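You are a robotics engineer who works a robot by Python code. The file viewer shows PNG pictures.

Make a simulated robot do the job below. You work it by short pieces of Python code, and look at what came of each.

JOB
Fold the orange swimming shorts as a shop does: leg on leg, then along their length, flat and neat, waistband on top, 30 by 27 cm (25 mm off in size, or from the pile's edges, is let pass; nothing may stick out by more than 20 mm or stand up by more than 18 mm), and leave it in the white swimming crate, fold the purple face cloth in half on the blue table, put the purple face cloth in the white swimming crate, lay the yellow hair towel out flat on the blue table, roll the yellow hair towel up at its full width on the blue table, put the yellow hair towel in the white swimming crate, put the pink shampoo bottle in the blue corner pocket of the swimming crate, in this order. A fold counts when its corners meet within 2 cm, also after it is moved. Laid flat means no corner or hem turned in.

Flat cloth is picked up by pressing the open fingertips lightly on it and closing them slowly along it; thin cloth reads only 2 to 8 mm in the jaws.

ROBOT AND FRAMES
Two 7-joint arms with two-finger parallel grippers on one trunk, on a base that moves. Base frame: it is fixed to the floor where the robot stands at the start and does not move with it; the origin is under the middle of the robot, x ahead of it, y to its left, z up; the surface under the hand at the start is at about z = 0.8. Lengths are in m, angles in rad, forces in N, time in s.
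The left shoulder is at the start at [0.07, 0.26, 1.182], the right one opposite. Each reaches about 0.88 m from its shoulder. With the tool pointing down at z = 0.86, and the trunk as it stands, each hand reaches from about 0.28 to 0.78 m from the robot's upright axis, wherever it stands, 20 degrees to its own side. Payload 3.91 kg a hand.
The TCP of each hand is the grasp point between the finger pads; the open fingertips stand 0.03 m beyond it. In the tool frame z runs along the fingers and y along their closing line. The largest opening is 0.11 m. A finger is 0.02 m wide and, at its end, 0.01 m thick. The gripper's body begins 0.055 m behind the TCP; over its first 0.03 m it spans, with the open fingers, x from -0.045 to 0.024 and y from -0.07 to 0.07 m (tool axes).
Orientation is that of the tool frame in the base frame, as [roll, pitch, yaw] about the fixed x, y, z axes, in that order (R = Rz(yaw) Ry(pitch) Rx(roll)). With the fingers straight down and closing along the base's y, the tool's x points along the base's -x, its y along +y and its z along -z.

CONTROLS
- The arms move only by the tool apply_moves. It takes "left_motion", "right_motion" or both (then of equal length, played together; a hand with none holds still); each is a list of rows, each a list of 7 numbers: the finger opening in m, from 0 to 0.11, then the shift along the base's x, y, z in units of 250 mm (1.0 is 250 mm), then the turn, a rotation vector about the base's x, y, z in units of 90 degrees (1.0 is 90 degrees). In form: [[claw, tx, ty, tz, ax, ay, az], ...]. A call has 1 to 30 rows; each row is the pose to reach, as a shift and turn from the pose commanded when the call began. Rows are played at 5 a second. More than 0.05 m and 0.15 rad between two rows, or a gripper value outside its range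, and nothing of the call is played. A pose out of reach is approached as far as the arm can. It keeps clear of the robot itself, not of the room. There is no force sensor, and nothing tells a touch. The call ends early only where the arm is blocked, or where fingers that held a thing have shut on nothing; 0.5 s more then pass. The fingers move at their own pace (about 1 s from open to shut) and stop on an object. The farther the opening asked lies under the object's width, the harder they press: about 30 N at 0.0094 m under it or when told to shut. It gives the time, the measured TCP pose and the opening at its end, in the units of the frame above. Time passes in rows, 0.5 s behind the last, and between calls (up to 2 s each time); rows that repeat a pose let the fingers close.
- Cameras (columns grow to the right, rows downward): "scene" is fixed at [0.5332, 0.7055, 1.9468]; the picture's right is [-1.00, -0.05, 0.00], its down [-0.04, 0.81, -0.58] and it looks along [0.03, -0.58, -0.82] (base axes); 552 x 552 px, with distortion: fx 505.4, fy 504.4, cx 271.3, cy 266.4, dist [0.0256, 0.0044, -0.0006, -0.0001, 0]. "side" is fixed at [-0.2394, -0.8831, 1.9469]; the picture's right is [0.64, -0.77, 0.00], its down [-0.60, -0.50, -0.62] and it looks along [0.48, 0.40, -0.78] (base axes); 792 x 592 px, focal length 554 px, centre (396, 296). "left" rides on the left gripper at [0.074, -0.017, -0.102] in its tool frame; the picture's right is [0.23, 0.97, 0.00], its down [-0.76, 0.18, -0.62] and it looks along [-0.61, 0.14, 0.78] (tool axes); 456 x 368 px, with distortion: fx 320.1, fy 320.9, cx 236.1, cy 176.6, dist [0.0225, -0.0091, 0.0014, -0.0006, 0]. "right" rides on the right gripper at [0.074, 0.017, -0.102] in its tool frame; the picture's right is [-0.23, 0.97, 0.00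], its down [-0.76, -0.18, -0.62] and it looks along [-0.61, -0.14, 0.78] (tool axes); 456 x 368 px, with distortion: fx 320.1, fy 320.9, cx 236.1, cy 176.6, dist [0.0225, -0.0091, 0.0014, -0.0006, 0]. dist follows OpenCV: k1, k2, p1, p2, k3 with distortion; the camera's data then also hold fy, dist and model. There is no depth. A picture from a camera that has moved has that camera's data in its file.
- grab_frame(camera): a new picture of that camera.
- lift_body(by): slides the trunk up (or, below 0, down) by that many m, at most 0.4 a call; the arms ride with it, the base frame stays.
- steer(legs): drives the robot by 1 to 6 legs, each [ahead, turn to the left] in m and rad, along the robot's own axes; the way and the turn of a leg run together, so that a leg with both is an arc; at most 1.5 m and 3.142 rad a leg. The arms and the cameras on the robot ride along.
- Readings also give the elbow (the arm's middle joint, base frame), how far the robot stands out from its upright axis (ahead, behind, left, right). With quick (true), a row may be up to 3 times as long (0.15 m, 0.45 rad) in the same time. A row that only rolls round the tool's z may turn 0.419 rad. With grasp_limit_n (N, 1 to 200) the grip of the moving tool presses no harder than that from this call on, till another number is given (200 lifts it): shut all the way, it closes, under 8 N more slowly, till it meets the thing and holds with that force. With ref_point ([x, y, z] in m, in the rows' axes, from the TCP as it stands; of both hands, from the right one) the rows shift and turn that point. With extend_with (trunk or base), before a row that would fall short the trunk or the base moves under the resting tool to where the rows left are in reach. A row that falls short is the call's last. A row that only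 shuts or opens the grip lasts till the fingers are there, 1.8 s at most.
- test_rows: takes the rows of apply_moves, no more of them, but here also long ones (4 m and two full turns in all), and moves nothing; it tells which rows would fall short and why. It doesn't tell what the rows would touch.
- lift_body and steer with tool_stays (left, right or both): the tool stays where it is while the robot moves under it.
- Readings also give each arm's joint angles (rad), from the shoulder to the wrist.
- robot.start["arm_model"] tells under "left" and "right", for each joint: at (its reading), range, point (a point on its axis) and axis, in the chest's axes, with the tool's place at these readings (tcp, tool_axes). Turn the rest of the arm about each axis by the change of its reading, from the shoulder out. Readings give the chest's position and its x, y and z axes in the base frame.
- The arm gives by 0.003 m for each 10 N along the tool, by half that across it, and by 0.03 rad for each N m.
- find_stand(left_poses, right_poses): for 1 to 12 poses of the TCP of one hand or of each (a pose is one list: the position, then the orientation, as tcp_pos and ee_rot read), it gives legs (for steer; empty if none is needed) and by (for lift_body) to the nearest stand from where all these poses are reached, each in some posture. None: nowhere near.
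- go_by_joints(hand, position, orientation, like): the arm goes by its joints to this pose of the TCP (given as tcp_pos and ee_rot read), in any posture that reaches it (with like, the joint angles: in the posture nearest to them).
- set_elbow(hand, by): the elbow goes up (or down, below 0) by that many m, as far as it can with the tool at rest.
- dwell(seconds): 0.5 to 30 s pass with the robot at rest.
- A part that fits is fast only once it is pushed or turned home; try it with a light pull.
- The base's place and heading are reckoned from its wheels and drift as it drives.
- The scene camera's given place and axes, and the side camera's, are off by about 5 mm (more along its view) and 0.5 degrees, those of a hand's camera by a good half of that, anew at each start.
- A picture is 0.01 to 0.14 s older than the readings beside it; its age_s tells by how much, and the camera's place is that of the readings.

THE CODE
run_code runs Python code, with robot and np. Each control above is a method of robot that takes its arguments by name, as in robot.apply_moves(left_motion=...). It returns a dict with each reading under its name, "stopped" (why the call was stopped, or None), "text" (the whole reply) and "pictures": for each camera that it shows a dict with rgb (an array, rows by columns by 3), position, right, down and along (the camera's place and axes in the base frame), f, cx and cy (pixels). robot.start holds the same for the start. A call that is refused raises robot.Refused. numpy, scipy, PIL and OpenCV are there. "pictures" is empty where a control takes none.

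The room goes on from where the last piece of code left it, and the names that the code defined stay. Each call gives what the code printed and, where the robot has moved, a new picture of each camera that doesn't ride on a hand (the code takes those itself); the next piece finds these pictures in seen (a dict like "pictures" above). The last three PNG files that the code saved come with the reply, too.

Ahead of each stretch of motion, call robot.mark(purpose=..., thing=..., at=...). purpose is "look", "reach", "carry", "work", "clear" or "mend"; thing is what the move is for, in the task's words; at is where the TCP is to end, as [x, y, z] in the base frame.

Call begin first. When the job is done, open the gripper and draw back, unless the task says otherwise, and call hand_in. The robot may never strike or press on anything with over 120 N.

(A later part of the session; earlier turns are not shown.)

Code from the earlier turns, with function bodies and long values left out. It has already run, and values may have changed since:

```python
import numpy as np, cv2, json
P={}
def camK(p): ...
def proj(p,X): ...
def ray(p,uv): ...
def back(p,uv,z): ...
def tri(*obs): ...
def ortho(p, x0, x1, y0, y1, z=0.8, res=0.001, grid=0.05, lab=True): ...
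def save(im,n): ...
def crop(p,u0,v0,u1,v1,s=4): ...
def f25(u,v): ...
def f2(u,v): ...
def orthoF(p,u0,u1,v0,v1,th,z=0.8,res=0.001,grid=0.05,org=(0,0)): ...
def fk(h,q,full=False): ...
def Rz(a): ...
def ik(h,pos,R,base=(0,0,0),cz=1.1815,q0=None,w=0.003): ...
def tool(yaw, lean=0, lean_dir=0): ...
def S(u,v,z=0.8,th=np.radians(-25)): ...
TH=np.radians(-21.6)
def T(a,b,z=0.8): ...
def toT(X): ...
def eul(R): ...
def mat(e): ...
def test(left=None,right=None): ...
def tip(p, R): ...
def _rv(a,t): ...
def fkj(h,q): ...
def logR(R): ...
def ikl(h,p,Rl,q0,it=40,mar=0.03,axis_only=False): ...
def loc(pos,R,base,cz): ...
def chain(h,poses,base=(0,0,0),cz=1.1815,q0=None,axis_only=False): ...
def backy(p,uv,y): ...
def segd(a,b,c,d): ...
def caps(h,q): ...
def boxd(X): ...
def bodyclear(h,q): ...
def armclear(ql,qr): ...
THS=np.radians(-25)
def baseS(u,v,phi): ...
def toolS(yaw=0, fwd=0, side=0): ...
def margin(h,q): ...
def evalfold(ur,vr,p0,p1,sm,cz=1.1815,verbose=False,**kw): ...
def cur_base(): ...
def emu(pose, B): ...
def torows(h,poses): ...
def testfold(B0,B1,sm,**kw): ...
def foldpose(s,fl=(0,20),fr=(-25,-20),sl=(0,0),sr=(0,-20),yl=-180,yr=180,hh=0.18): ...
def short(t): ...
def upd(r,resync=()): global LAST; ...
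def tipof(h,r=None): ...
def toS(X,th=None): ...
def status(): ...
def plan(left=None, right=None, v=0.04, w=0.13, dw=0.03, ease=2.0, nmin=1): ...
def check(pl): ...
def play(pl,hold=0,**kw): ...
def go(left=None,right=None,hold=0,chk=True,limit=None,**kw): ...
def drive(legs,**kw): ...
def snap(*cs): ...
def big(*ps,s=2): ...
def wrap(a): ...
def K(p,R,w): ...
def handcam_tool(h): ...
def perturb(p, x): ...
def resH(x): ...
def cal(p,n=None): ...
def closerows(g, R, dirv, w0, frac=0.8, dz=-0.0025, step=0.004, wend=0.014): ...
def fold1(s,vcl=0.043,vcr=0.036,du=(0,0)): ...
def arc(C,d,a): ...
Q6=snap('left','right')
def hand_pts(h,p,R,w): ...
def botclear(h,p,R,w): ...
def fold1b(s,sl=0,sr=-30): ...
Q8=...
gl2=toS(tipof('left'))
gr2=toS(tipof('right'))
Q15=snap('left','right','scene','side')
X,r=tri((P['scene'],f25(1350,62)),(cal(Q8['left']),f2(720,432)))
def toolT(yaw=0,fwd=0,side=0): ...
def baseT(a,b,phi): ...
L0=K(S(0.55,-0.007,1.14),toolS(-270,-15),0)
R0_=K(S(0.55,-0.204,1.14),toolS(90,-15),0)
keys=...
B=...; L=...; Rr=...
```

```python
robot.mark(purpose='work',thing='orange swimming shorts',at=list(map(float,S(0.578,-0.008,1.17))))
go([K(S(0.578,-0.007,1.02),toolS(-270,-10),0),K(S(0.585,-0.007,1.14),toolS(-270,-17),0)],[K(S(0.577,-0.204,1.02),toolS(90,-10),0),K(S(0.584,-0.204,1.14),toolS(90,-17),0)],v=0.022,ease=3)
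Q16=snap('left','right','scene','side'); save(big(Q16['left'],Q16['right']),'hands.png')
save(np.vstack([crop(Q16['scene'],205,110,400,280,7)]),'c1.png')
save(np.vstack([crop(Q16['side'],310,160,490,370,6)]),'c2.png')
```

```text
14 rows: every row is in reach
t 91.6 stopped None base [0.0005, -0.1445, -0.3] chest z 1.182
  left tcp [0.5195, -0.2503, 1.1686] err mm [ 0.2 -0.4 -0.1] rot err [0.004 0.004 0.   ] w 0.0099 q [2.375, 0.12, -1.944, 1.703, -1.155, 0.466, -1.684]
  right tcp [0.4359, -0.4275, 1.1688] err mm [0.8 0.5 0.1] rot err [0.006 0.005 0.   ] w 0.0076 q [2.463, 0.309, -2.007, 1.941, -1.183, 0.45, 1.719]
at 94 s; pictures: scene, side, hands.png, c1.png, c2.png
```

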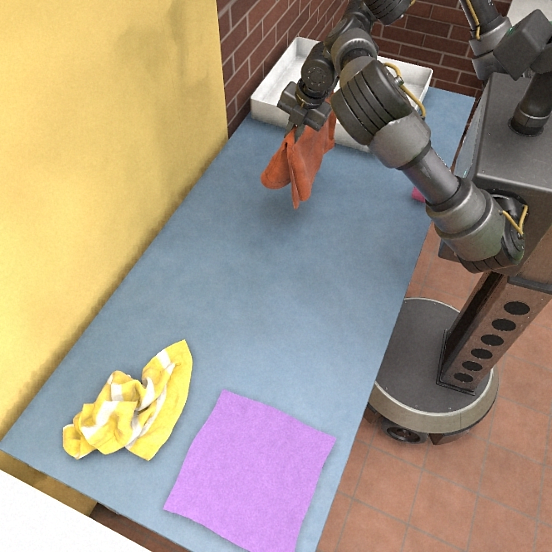

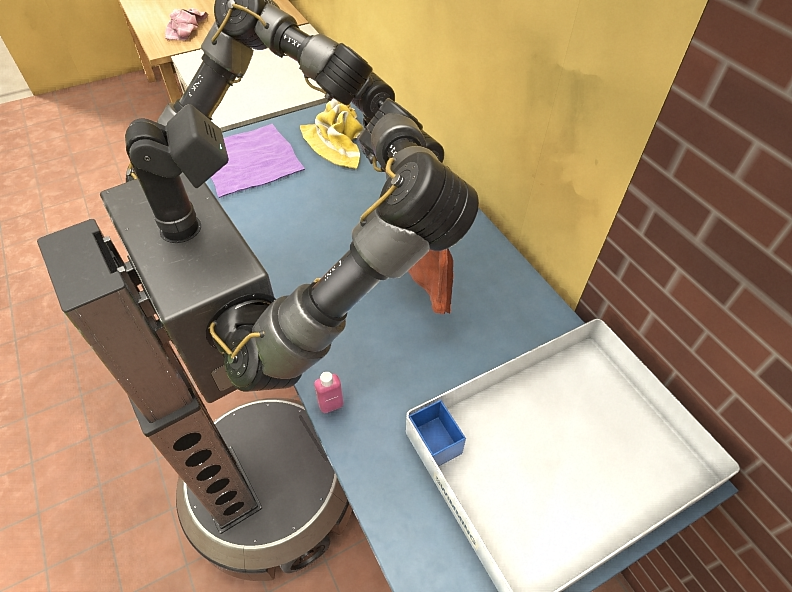

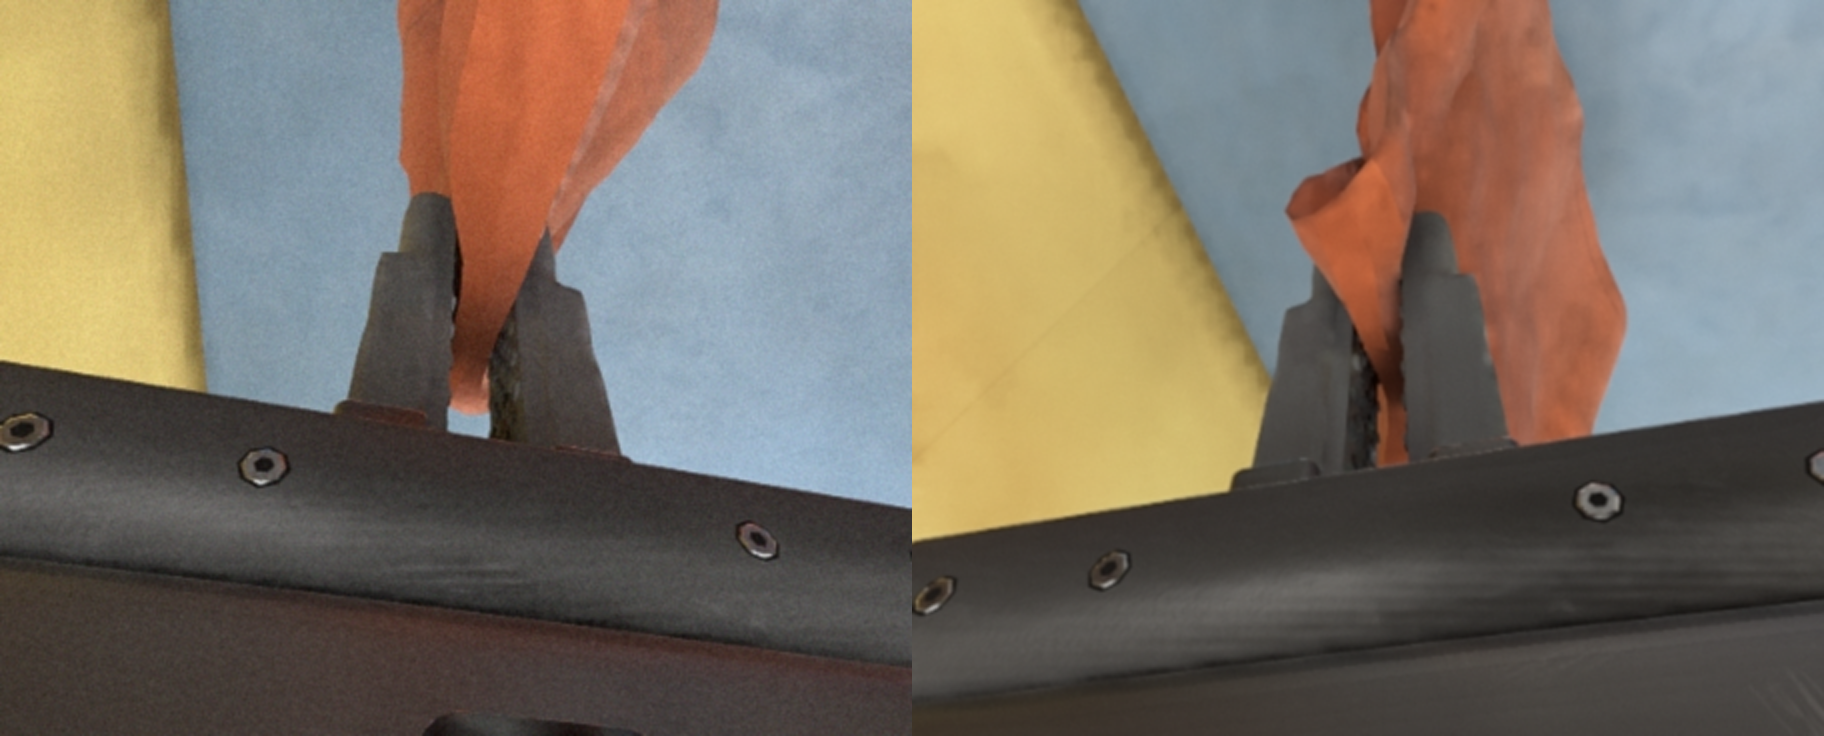

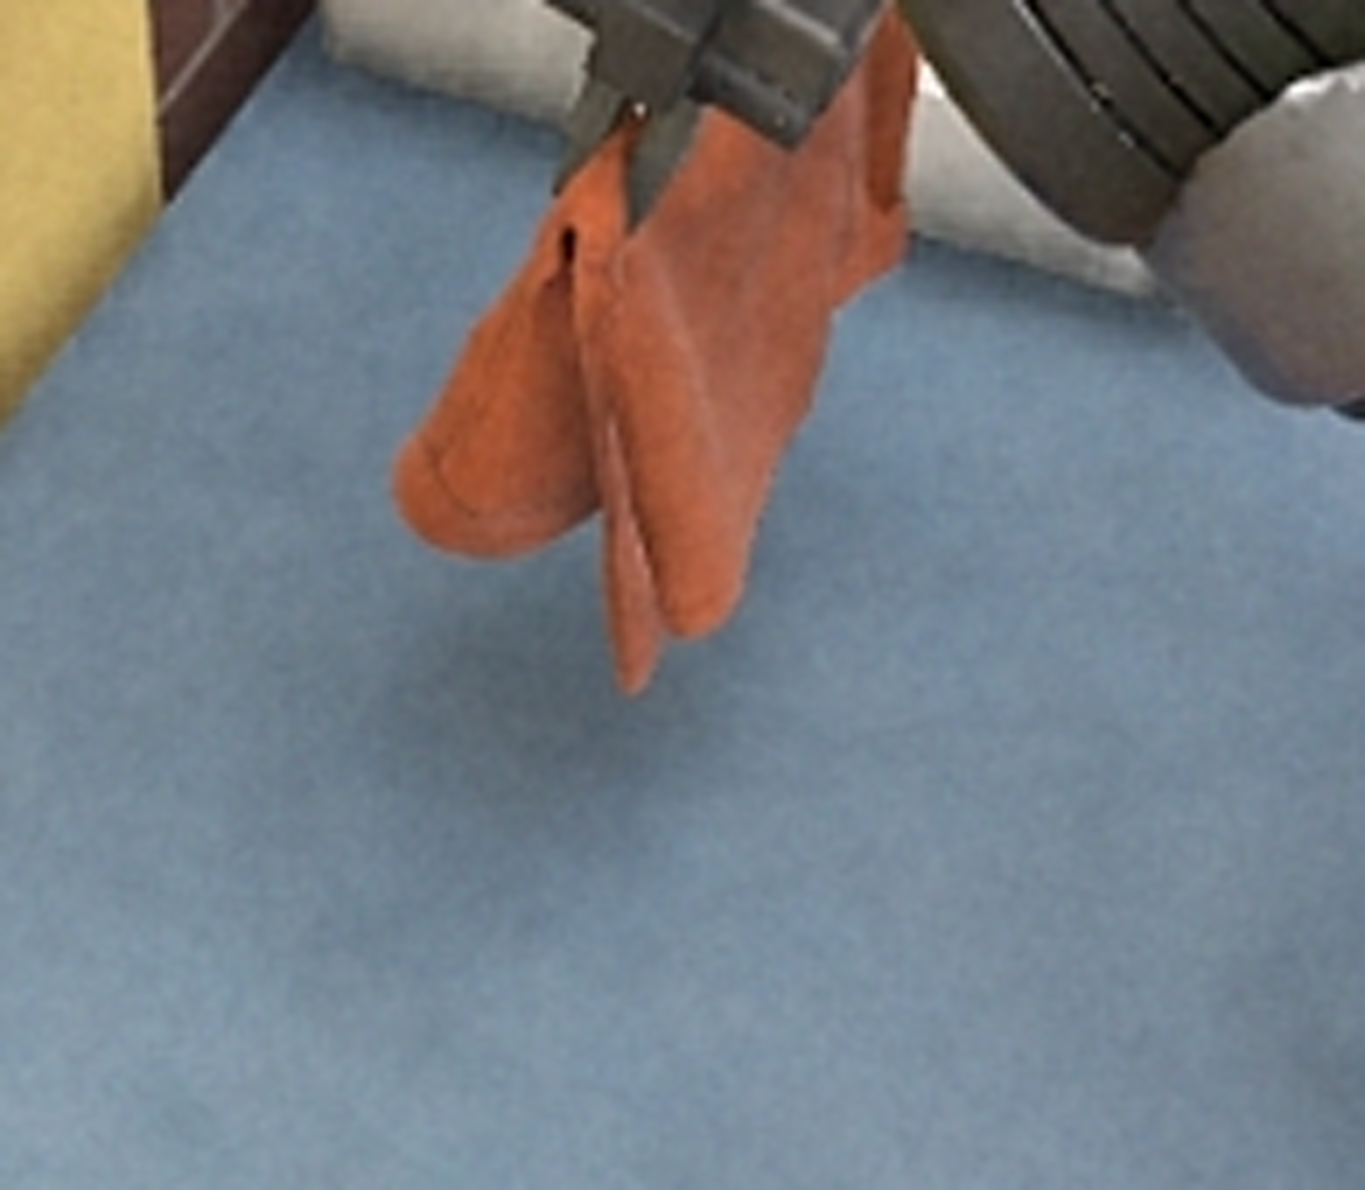

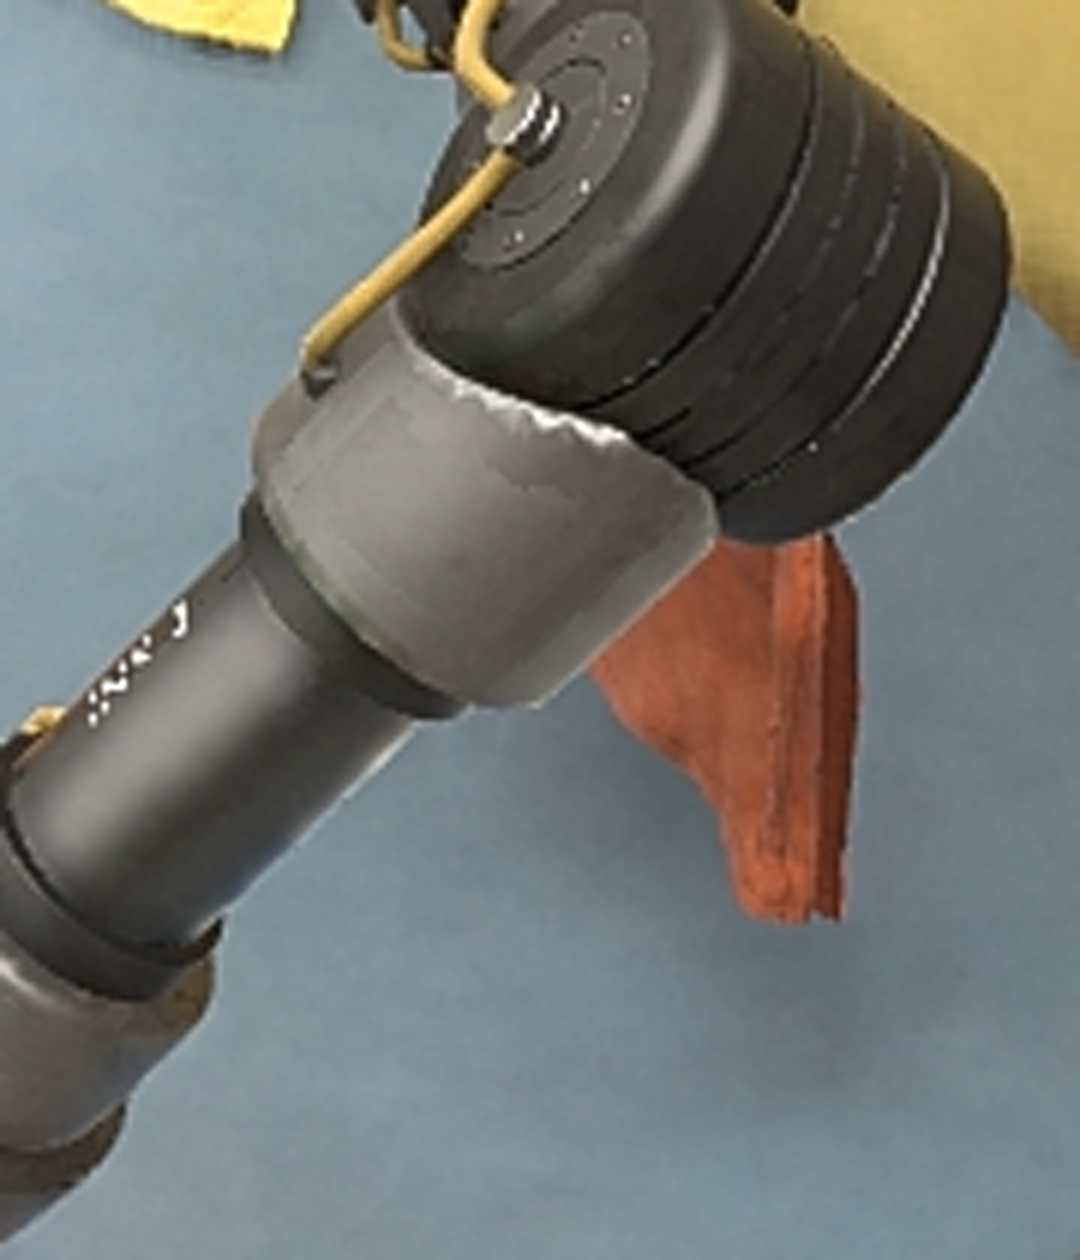

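```python
C=cur_base(); hT=C[2]-TH; pT=toT([C[0],C[1],0]); print(pT,np.degrees(hT))
robot.mark(purpose='carry',thing='orange swimming shorts',at=list(map(float,T(0.64,-0.542,0.85))))
r=drive([[0,-np.pi/2-hT],[0.36,0],[0.035,np.radians(80)]])
C=cur_base(); print(toT([C[0],C[1],0]),np.degrees(C[2]-TH))
Q17=snap('left','right','scene','side'); save(big(Q17['left'],Q17['right']),'hands.png')
```

```text
[ 0.054 -0.134  0.   ] 4.411266146075306

t 104.3 stopped None base [-0.1207, -0.5049, -0.552] chest z 1.182
  left tcp [0.3571, -0.7415, 1.168] err mm [0. 0. 0.] rot err [0. 0. 0.] w 0.0072 q [2.374, 0.12, -1.943, 1.705, -1.157, 0.463, -1.682]
  right tcp [0.2314, -0.8917, 1.1685] err mm [0. 0. 0.] rot err [0. 0. 0.] w 0.0076 q [2.459, 0.309, -2.005, 1.941, -1.187, 0.447, 1.721]
[ 0.074 -0.514  0.   ] -10.027270291221443
at 105 s; pictures: scene, side, hands.png
```

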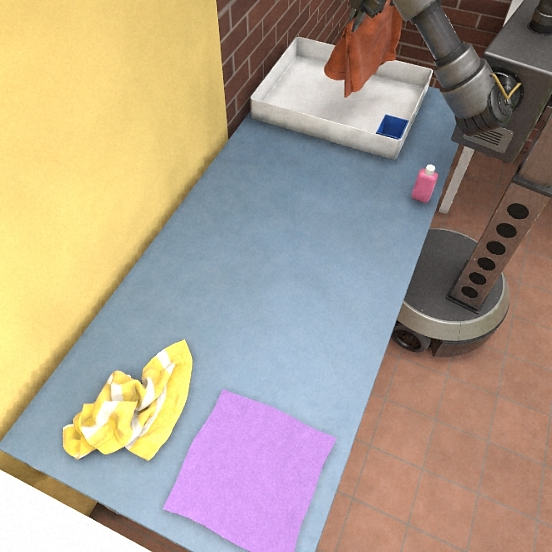

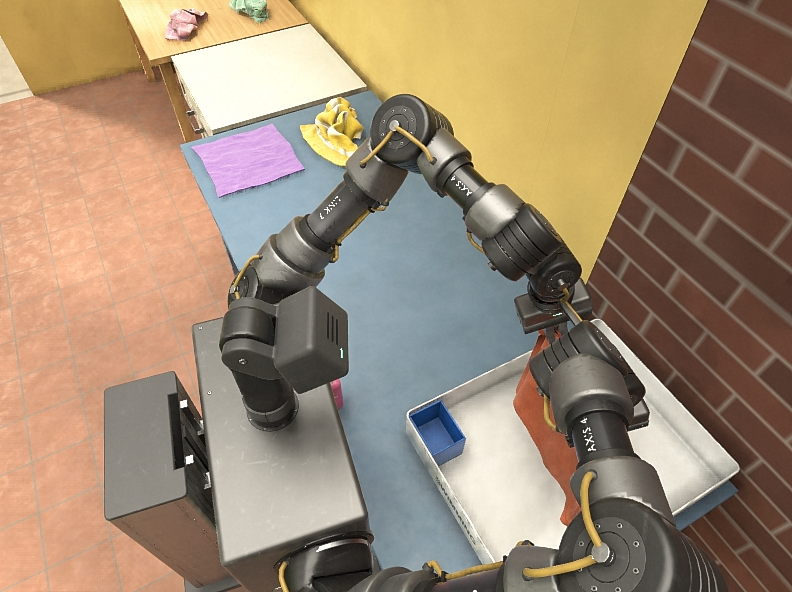

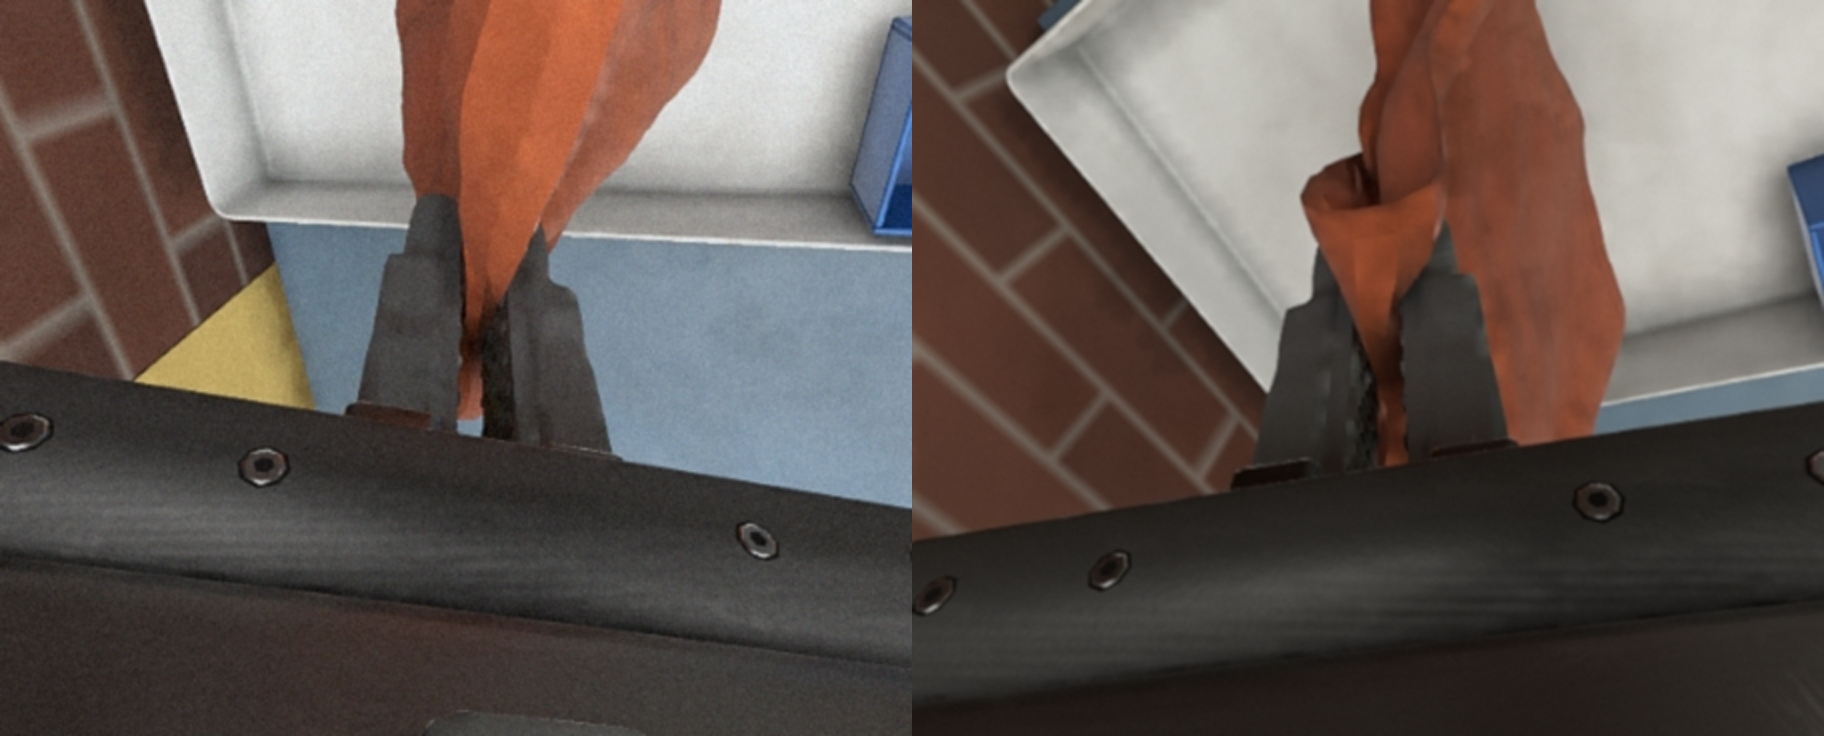

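```python
l=cal(Q17['left']); r_=cal(Q17['right'])
print('far-left rim corner',toT(back(l,f2(221,217),0.877)),'left rim',toT(back(l,[f2(400,227),f2(900,249)],0.877)))
print('far rim',toT(back(l,f2(147,2),0.877)))
print('far-right rim corner',toT(back(r_,f2(1007-912,76),0.877)), 'far rim',toT(back(r_,f2(1265-912,392),0.877)),'left rim',toT(back(r_,f2(1800-912,366),0.877)))
print('floor corner',toT(back(l,f2(268,180),0.805)),toT(back(r_,f2(1076-912,48),0.805)))
print('tips',toT(tipof('left')),toT(tipof('right')))
save(crop(Q17['scene'],240,0,450,170,7),'c1.png')
save(crop(Q17['side'],480,290,700,560,5),'c2.png')
X,r=tri((Q17['scene'],[348,97]),(Q17['side'],[514,403])); print('hem inner',toT(X),r)
```

```text
far-left rim corner [ 0.904 -0.451  0.877] left rim [[ 0.754 -0.449  0.877]
 [ 0.441 -0.449  0.877]]
far rim [ 0.909 -0.597  0.877]
far-right rim corner [ 0.904 -0.869  0.877] far rim [ 0.912 -0.544  0.877] left rim [ 0.481 -0.45   0.877]
floor corner [ 0.904 -0.455  0.805] [ 0.9   -0.865  0.805]
tips [ 0.613 -0.561  1.139] [ 0.552 -0.747  1.14 ]
hem inner [ 0.586 -0.547  0.903] [0.007552566110719443, 0.007552566110719334]
at 105 s; pictures: c1.png, c2.png
```

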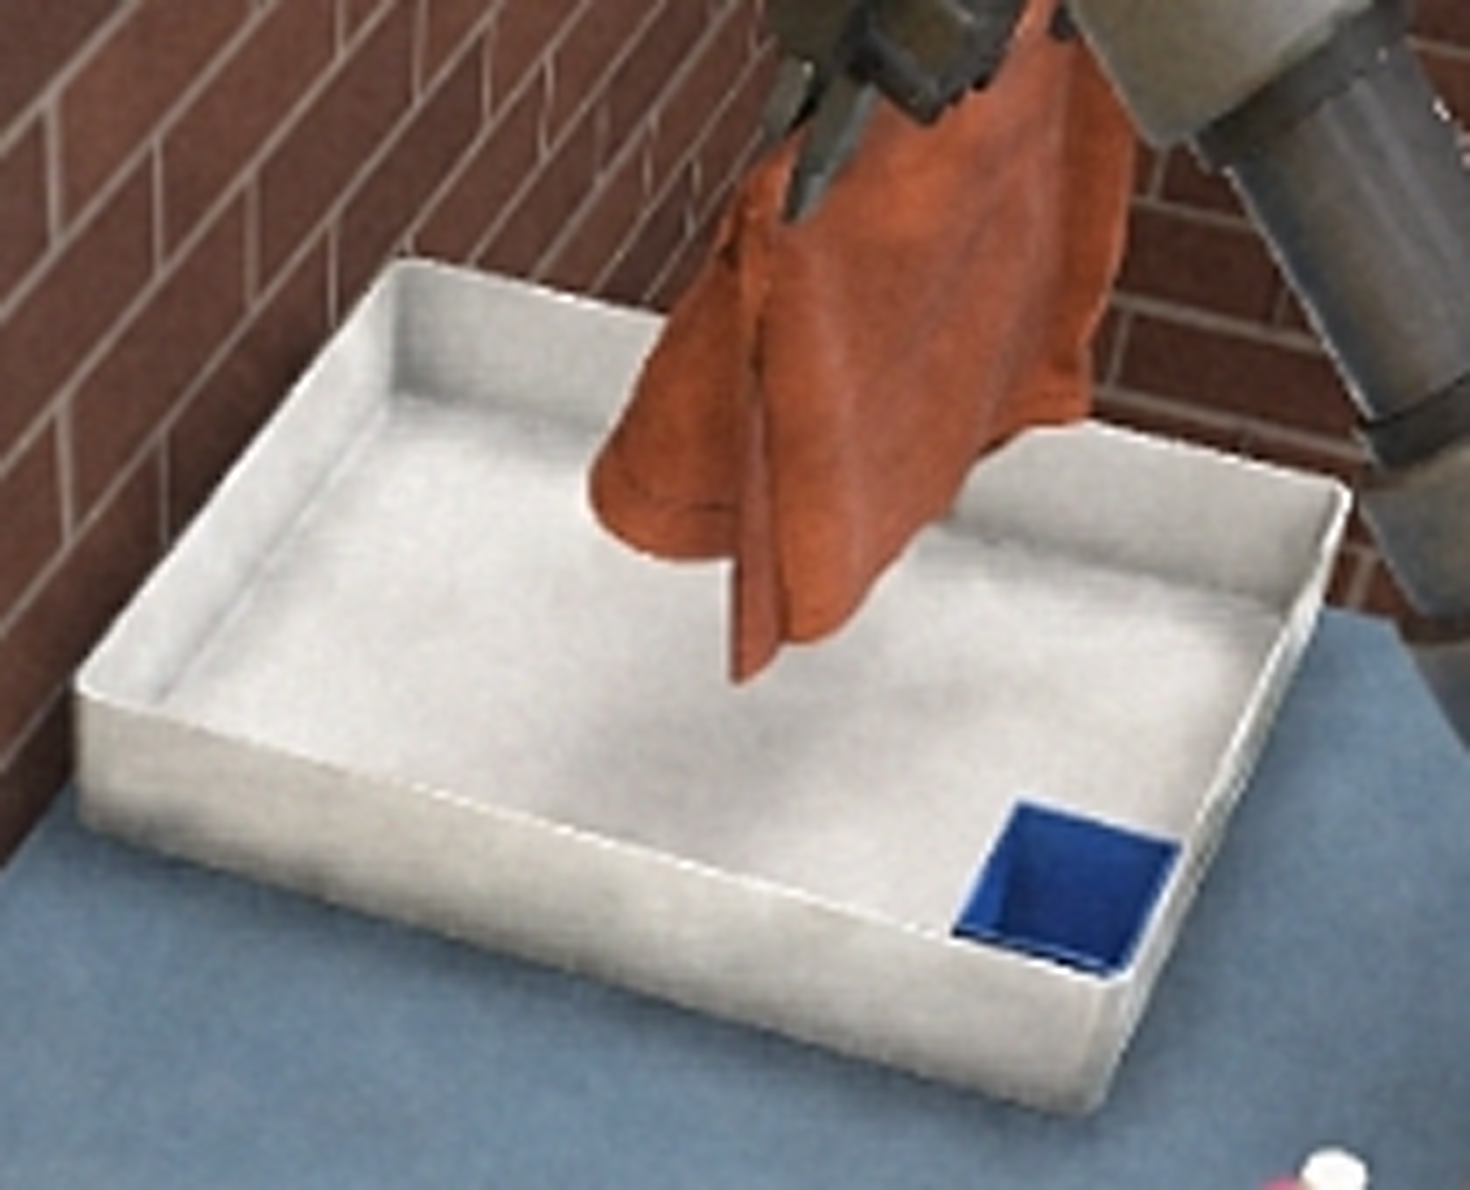

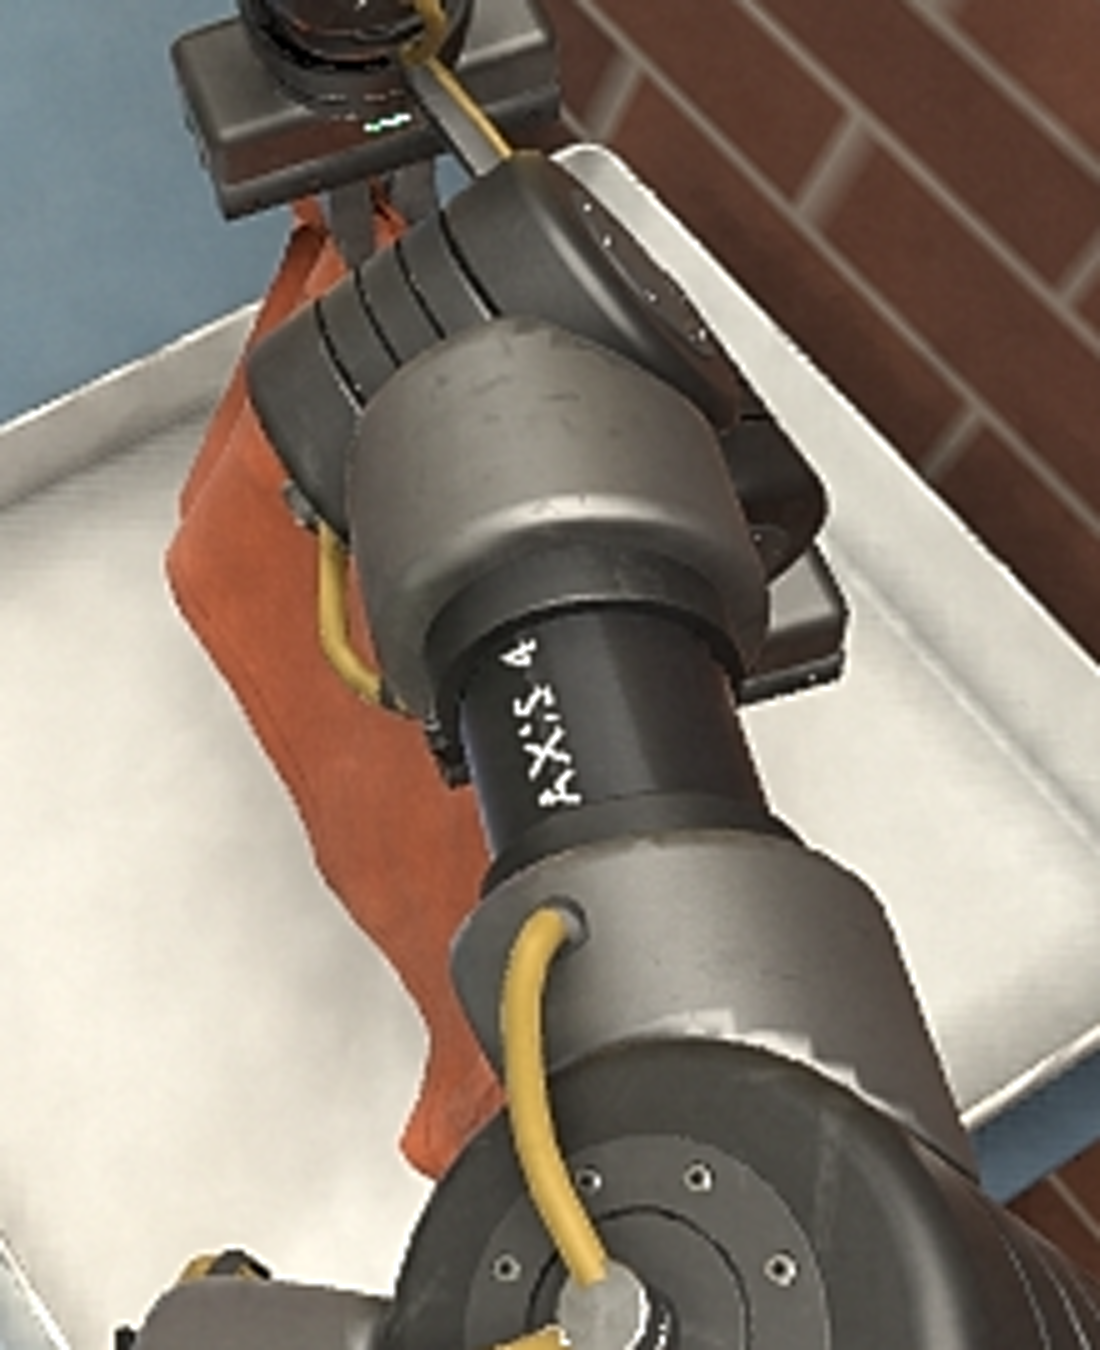

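```python
keys=[(0.74,1.14,-26),(0.865,1.115,-34),(0.872,1.065,-36),(0.825,1.015,-36),(0.775,0.965,-37)]
L=[K(T(a,-0.543,z),toolT(-270,f),0) for a,z,f in keys]; Rr=[K(T(a,-0.740,z),toolT(90,f),0) for a,z,f in keys]
robot.mark(purpose='carry',thing='orange swimming shorts',at=list(map(float,T(0.59,-0.543,0.845))))
go(L,Rr,v=0.02,ease=3)
Q18=snap('left','right','scene','side'); save(big(Q18['left'],Q18['right']),'hands.png')
save(crop(Q18['scene'],240,0,450,170,7),'c1.png')
save(crop(Q18['side'],520,280,760,560,4),'c2.png')
```

```text
29 rows: every row is in reach
t 111.5 stopped None base [-0.1207, -0.5049, -0.552] chest z 1.1816
  left tcp [0.5035, -0.7841, 0.9885] err mm [-0.4 -0.6 -0.5] rot err [-0.005 -0.002 -0.003] w 0.0072 q [1.941, 0.056, -2.136, 1.484, -1.073, -0.237, -1.541]
  right tcp [0.4312, -0.9662, 0.9887] err mm [-0.2  0.5 -0.3] rot err [ 0.001 -0.002  0.002] w 0.0076 q [1.871, 0.225, -2.058, 1.435, -0.867, -0.216, 1.049]
at 112 s; pictures: scene, side, hands.png, c1.png, c2.png
```

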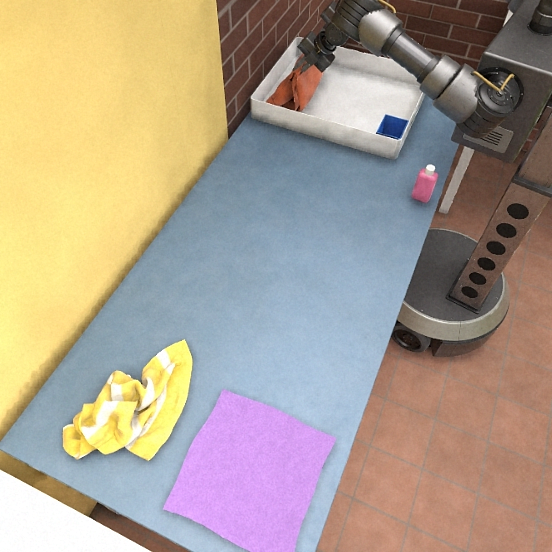

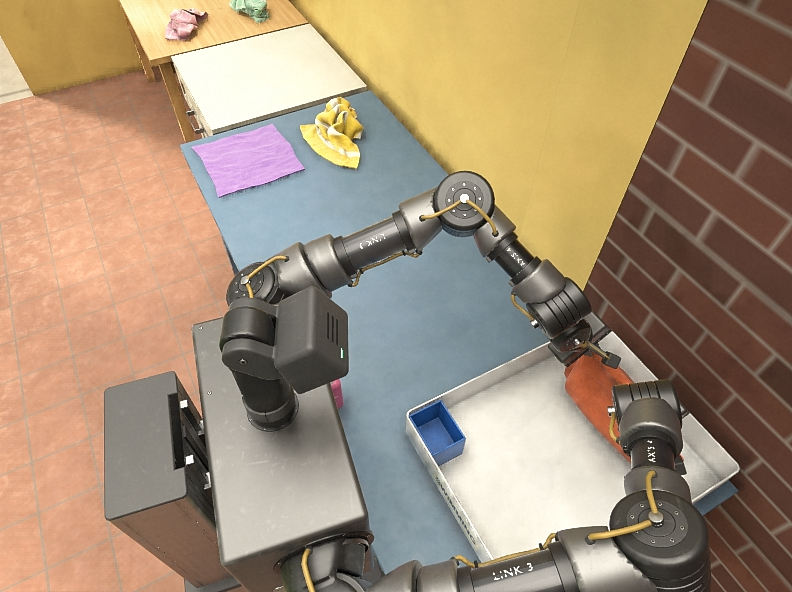

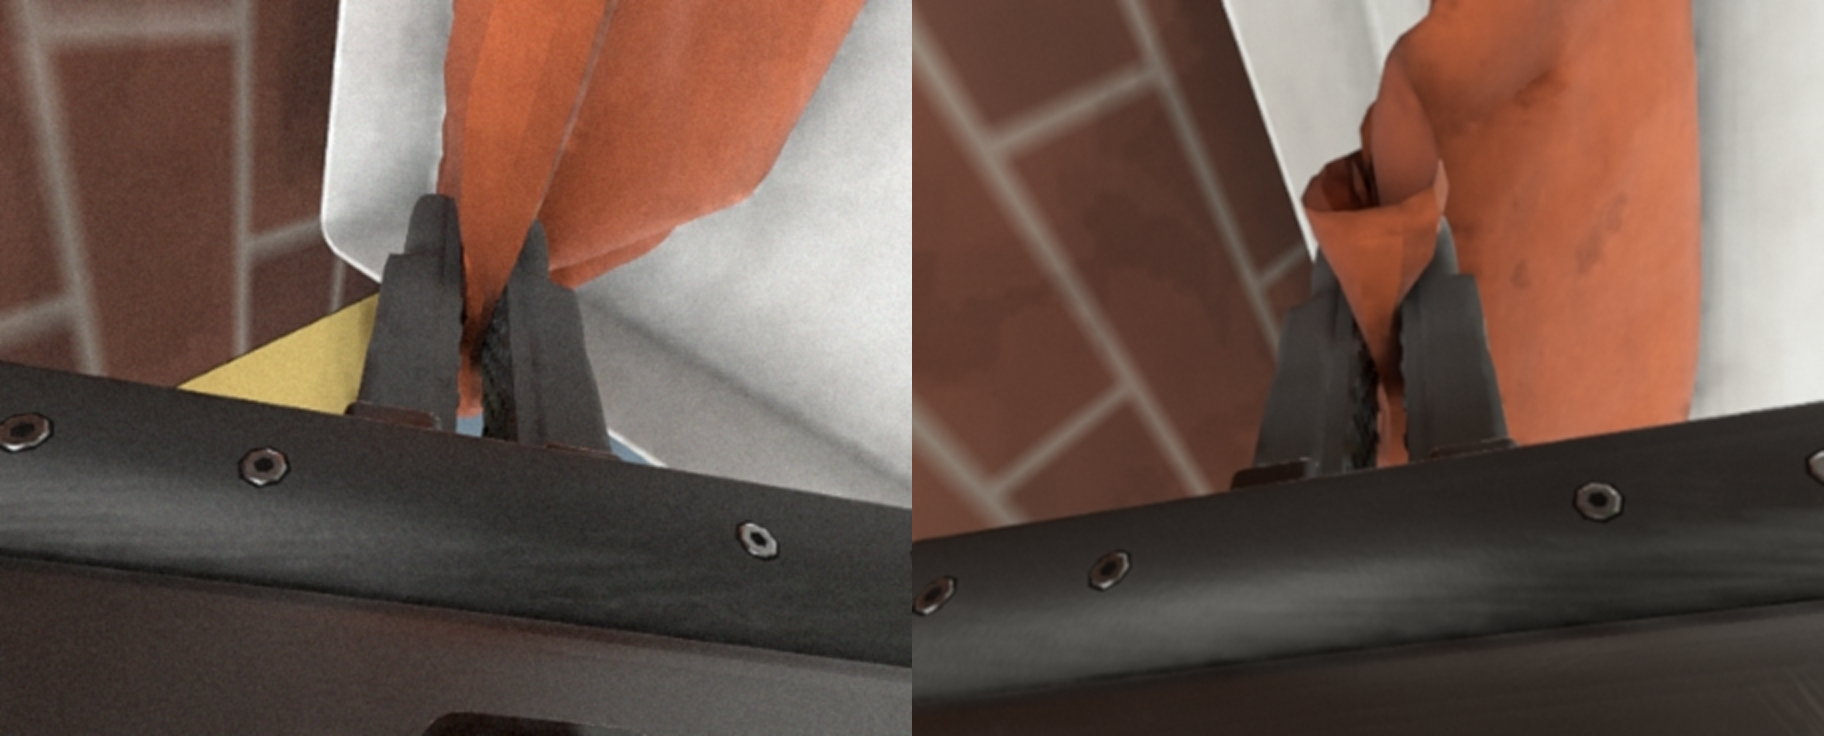

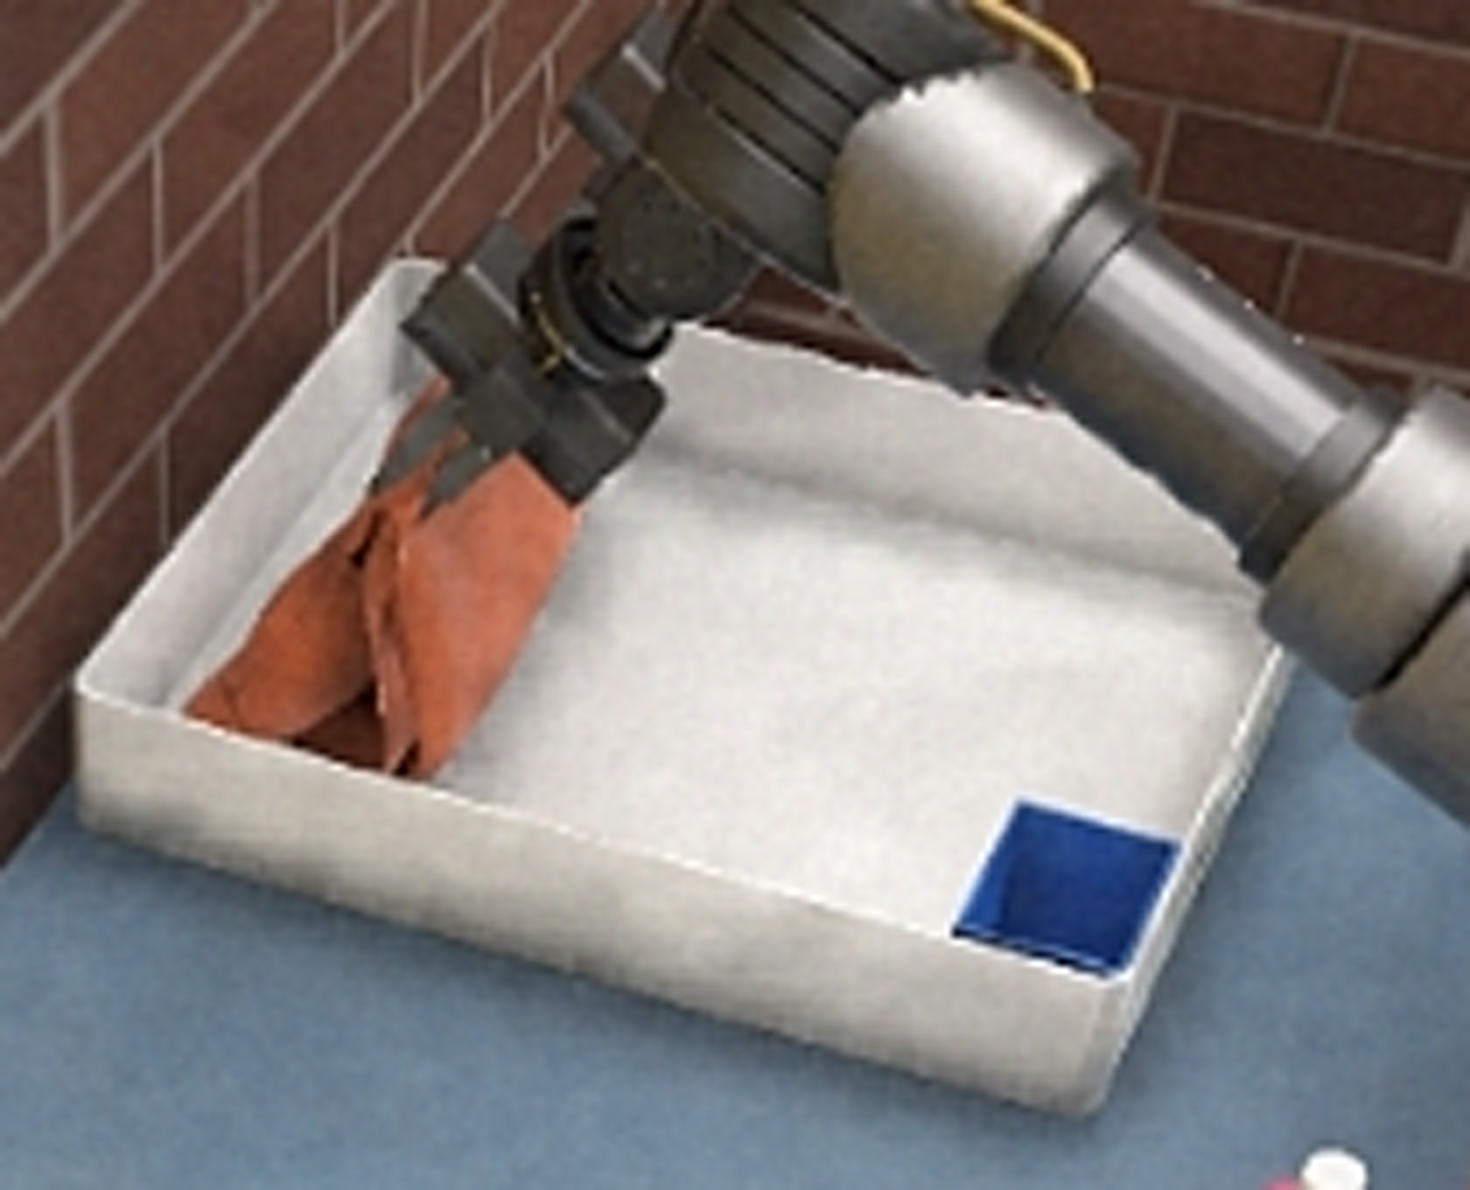

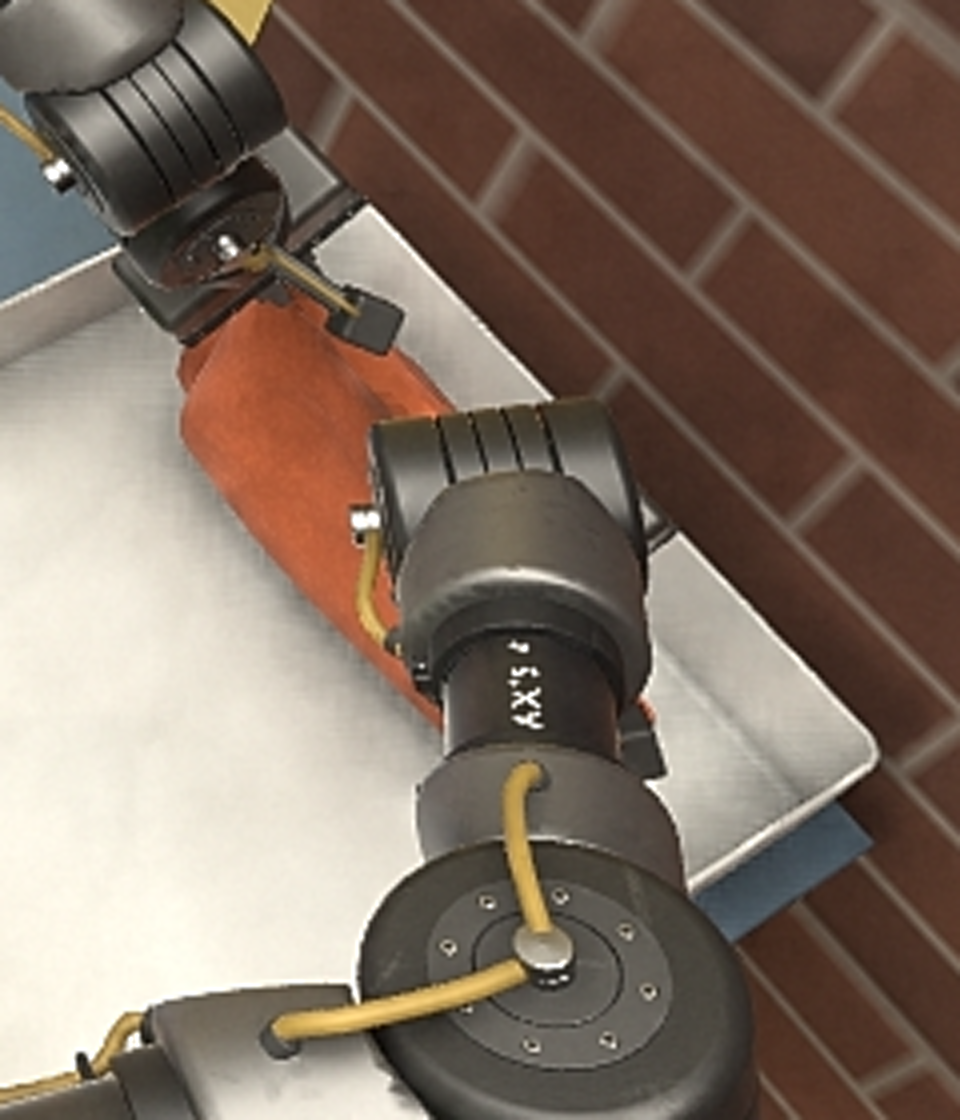

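```python
keys=[(0.70,0.90,-38),(0.64,0.85,-39),(0.603,0.823,-39)]
L=[K(T(a,-0.543,z),toolT(-270,f),0) for a,z,f in keys]; Rr=[K(T(a,-0.740,z),toolT(90,f),0) for a,z,f in keys]
def crateclear(h,p,R,w):
    X=toT(hand_pts(h,p,R,w)); o=[]
    for lo,hi in [((0.378,-0.558,0.8),(0.461,-0.45,0.878)),((0.378,-0.87,0.8),(0.386,-0.45,0.878)),((0.378,-0.457,0.8),(0.91,-0.448,0.878)),((0.378,-0.872,0.8),(0.91,-0.862,0.878)),((0.898,-0.87,0.8),(0.91,-0.45,0.878))]:
        o.append(np.linalg.norm(np.maximum(0,np.maximum(np.array(lo)-X,X-np.array(hi))),axis=1).min())
    return round(float(min(o)),3)
print([crateclear('left',*k) for k in L],[crateclear('right',*k) for k in Rr])
go(L,Rr,v=0.018,ease=3)
Q19=snap('left','right','scene','side'); save(big(Q19['left'],Q19['right']),'hands.png')
save(crop(Q19['scene'],240,0,450,170,7),'c1.png')
save(crop(Q19['side'],480,280,760,560,4),'c2.png')
```

```text
[0.062, 0.041, 0.006] [0.092, 0.045, 0.029]
16 rows: every row is in reach
t 115.5 stopped None base [-0.1207, -0.5049, -0.552] chest z 1.1811
  left tcp [0.3428, -0.7205, 0.8466] err mm [-0.4 -0.6  0.3] rot err [-0.004 -0.004  0.002] w 0.0073 q [1.707, -0.162, -2.232, 1.927, -1.347, -0.628, -0.782]
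  right tcp [0.2703, -0.9026, 0.8473] err mm [-0.4  0.5  1. ] rot err [ 0.002 -0.001 -0.   ] w 0.0076 q [1.641, 0.347, -2.138, 2.035, -0.93, -0.846, 1.386]
at 116 s; pictures: scene, side, hands.png, c1.png, c2.png
```

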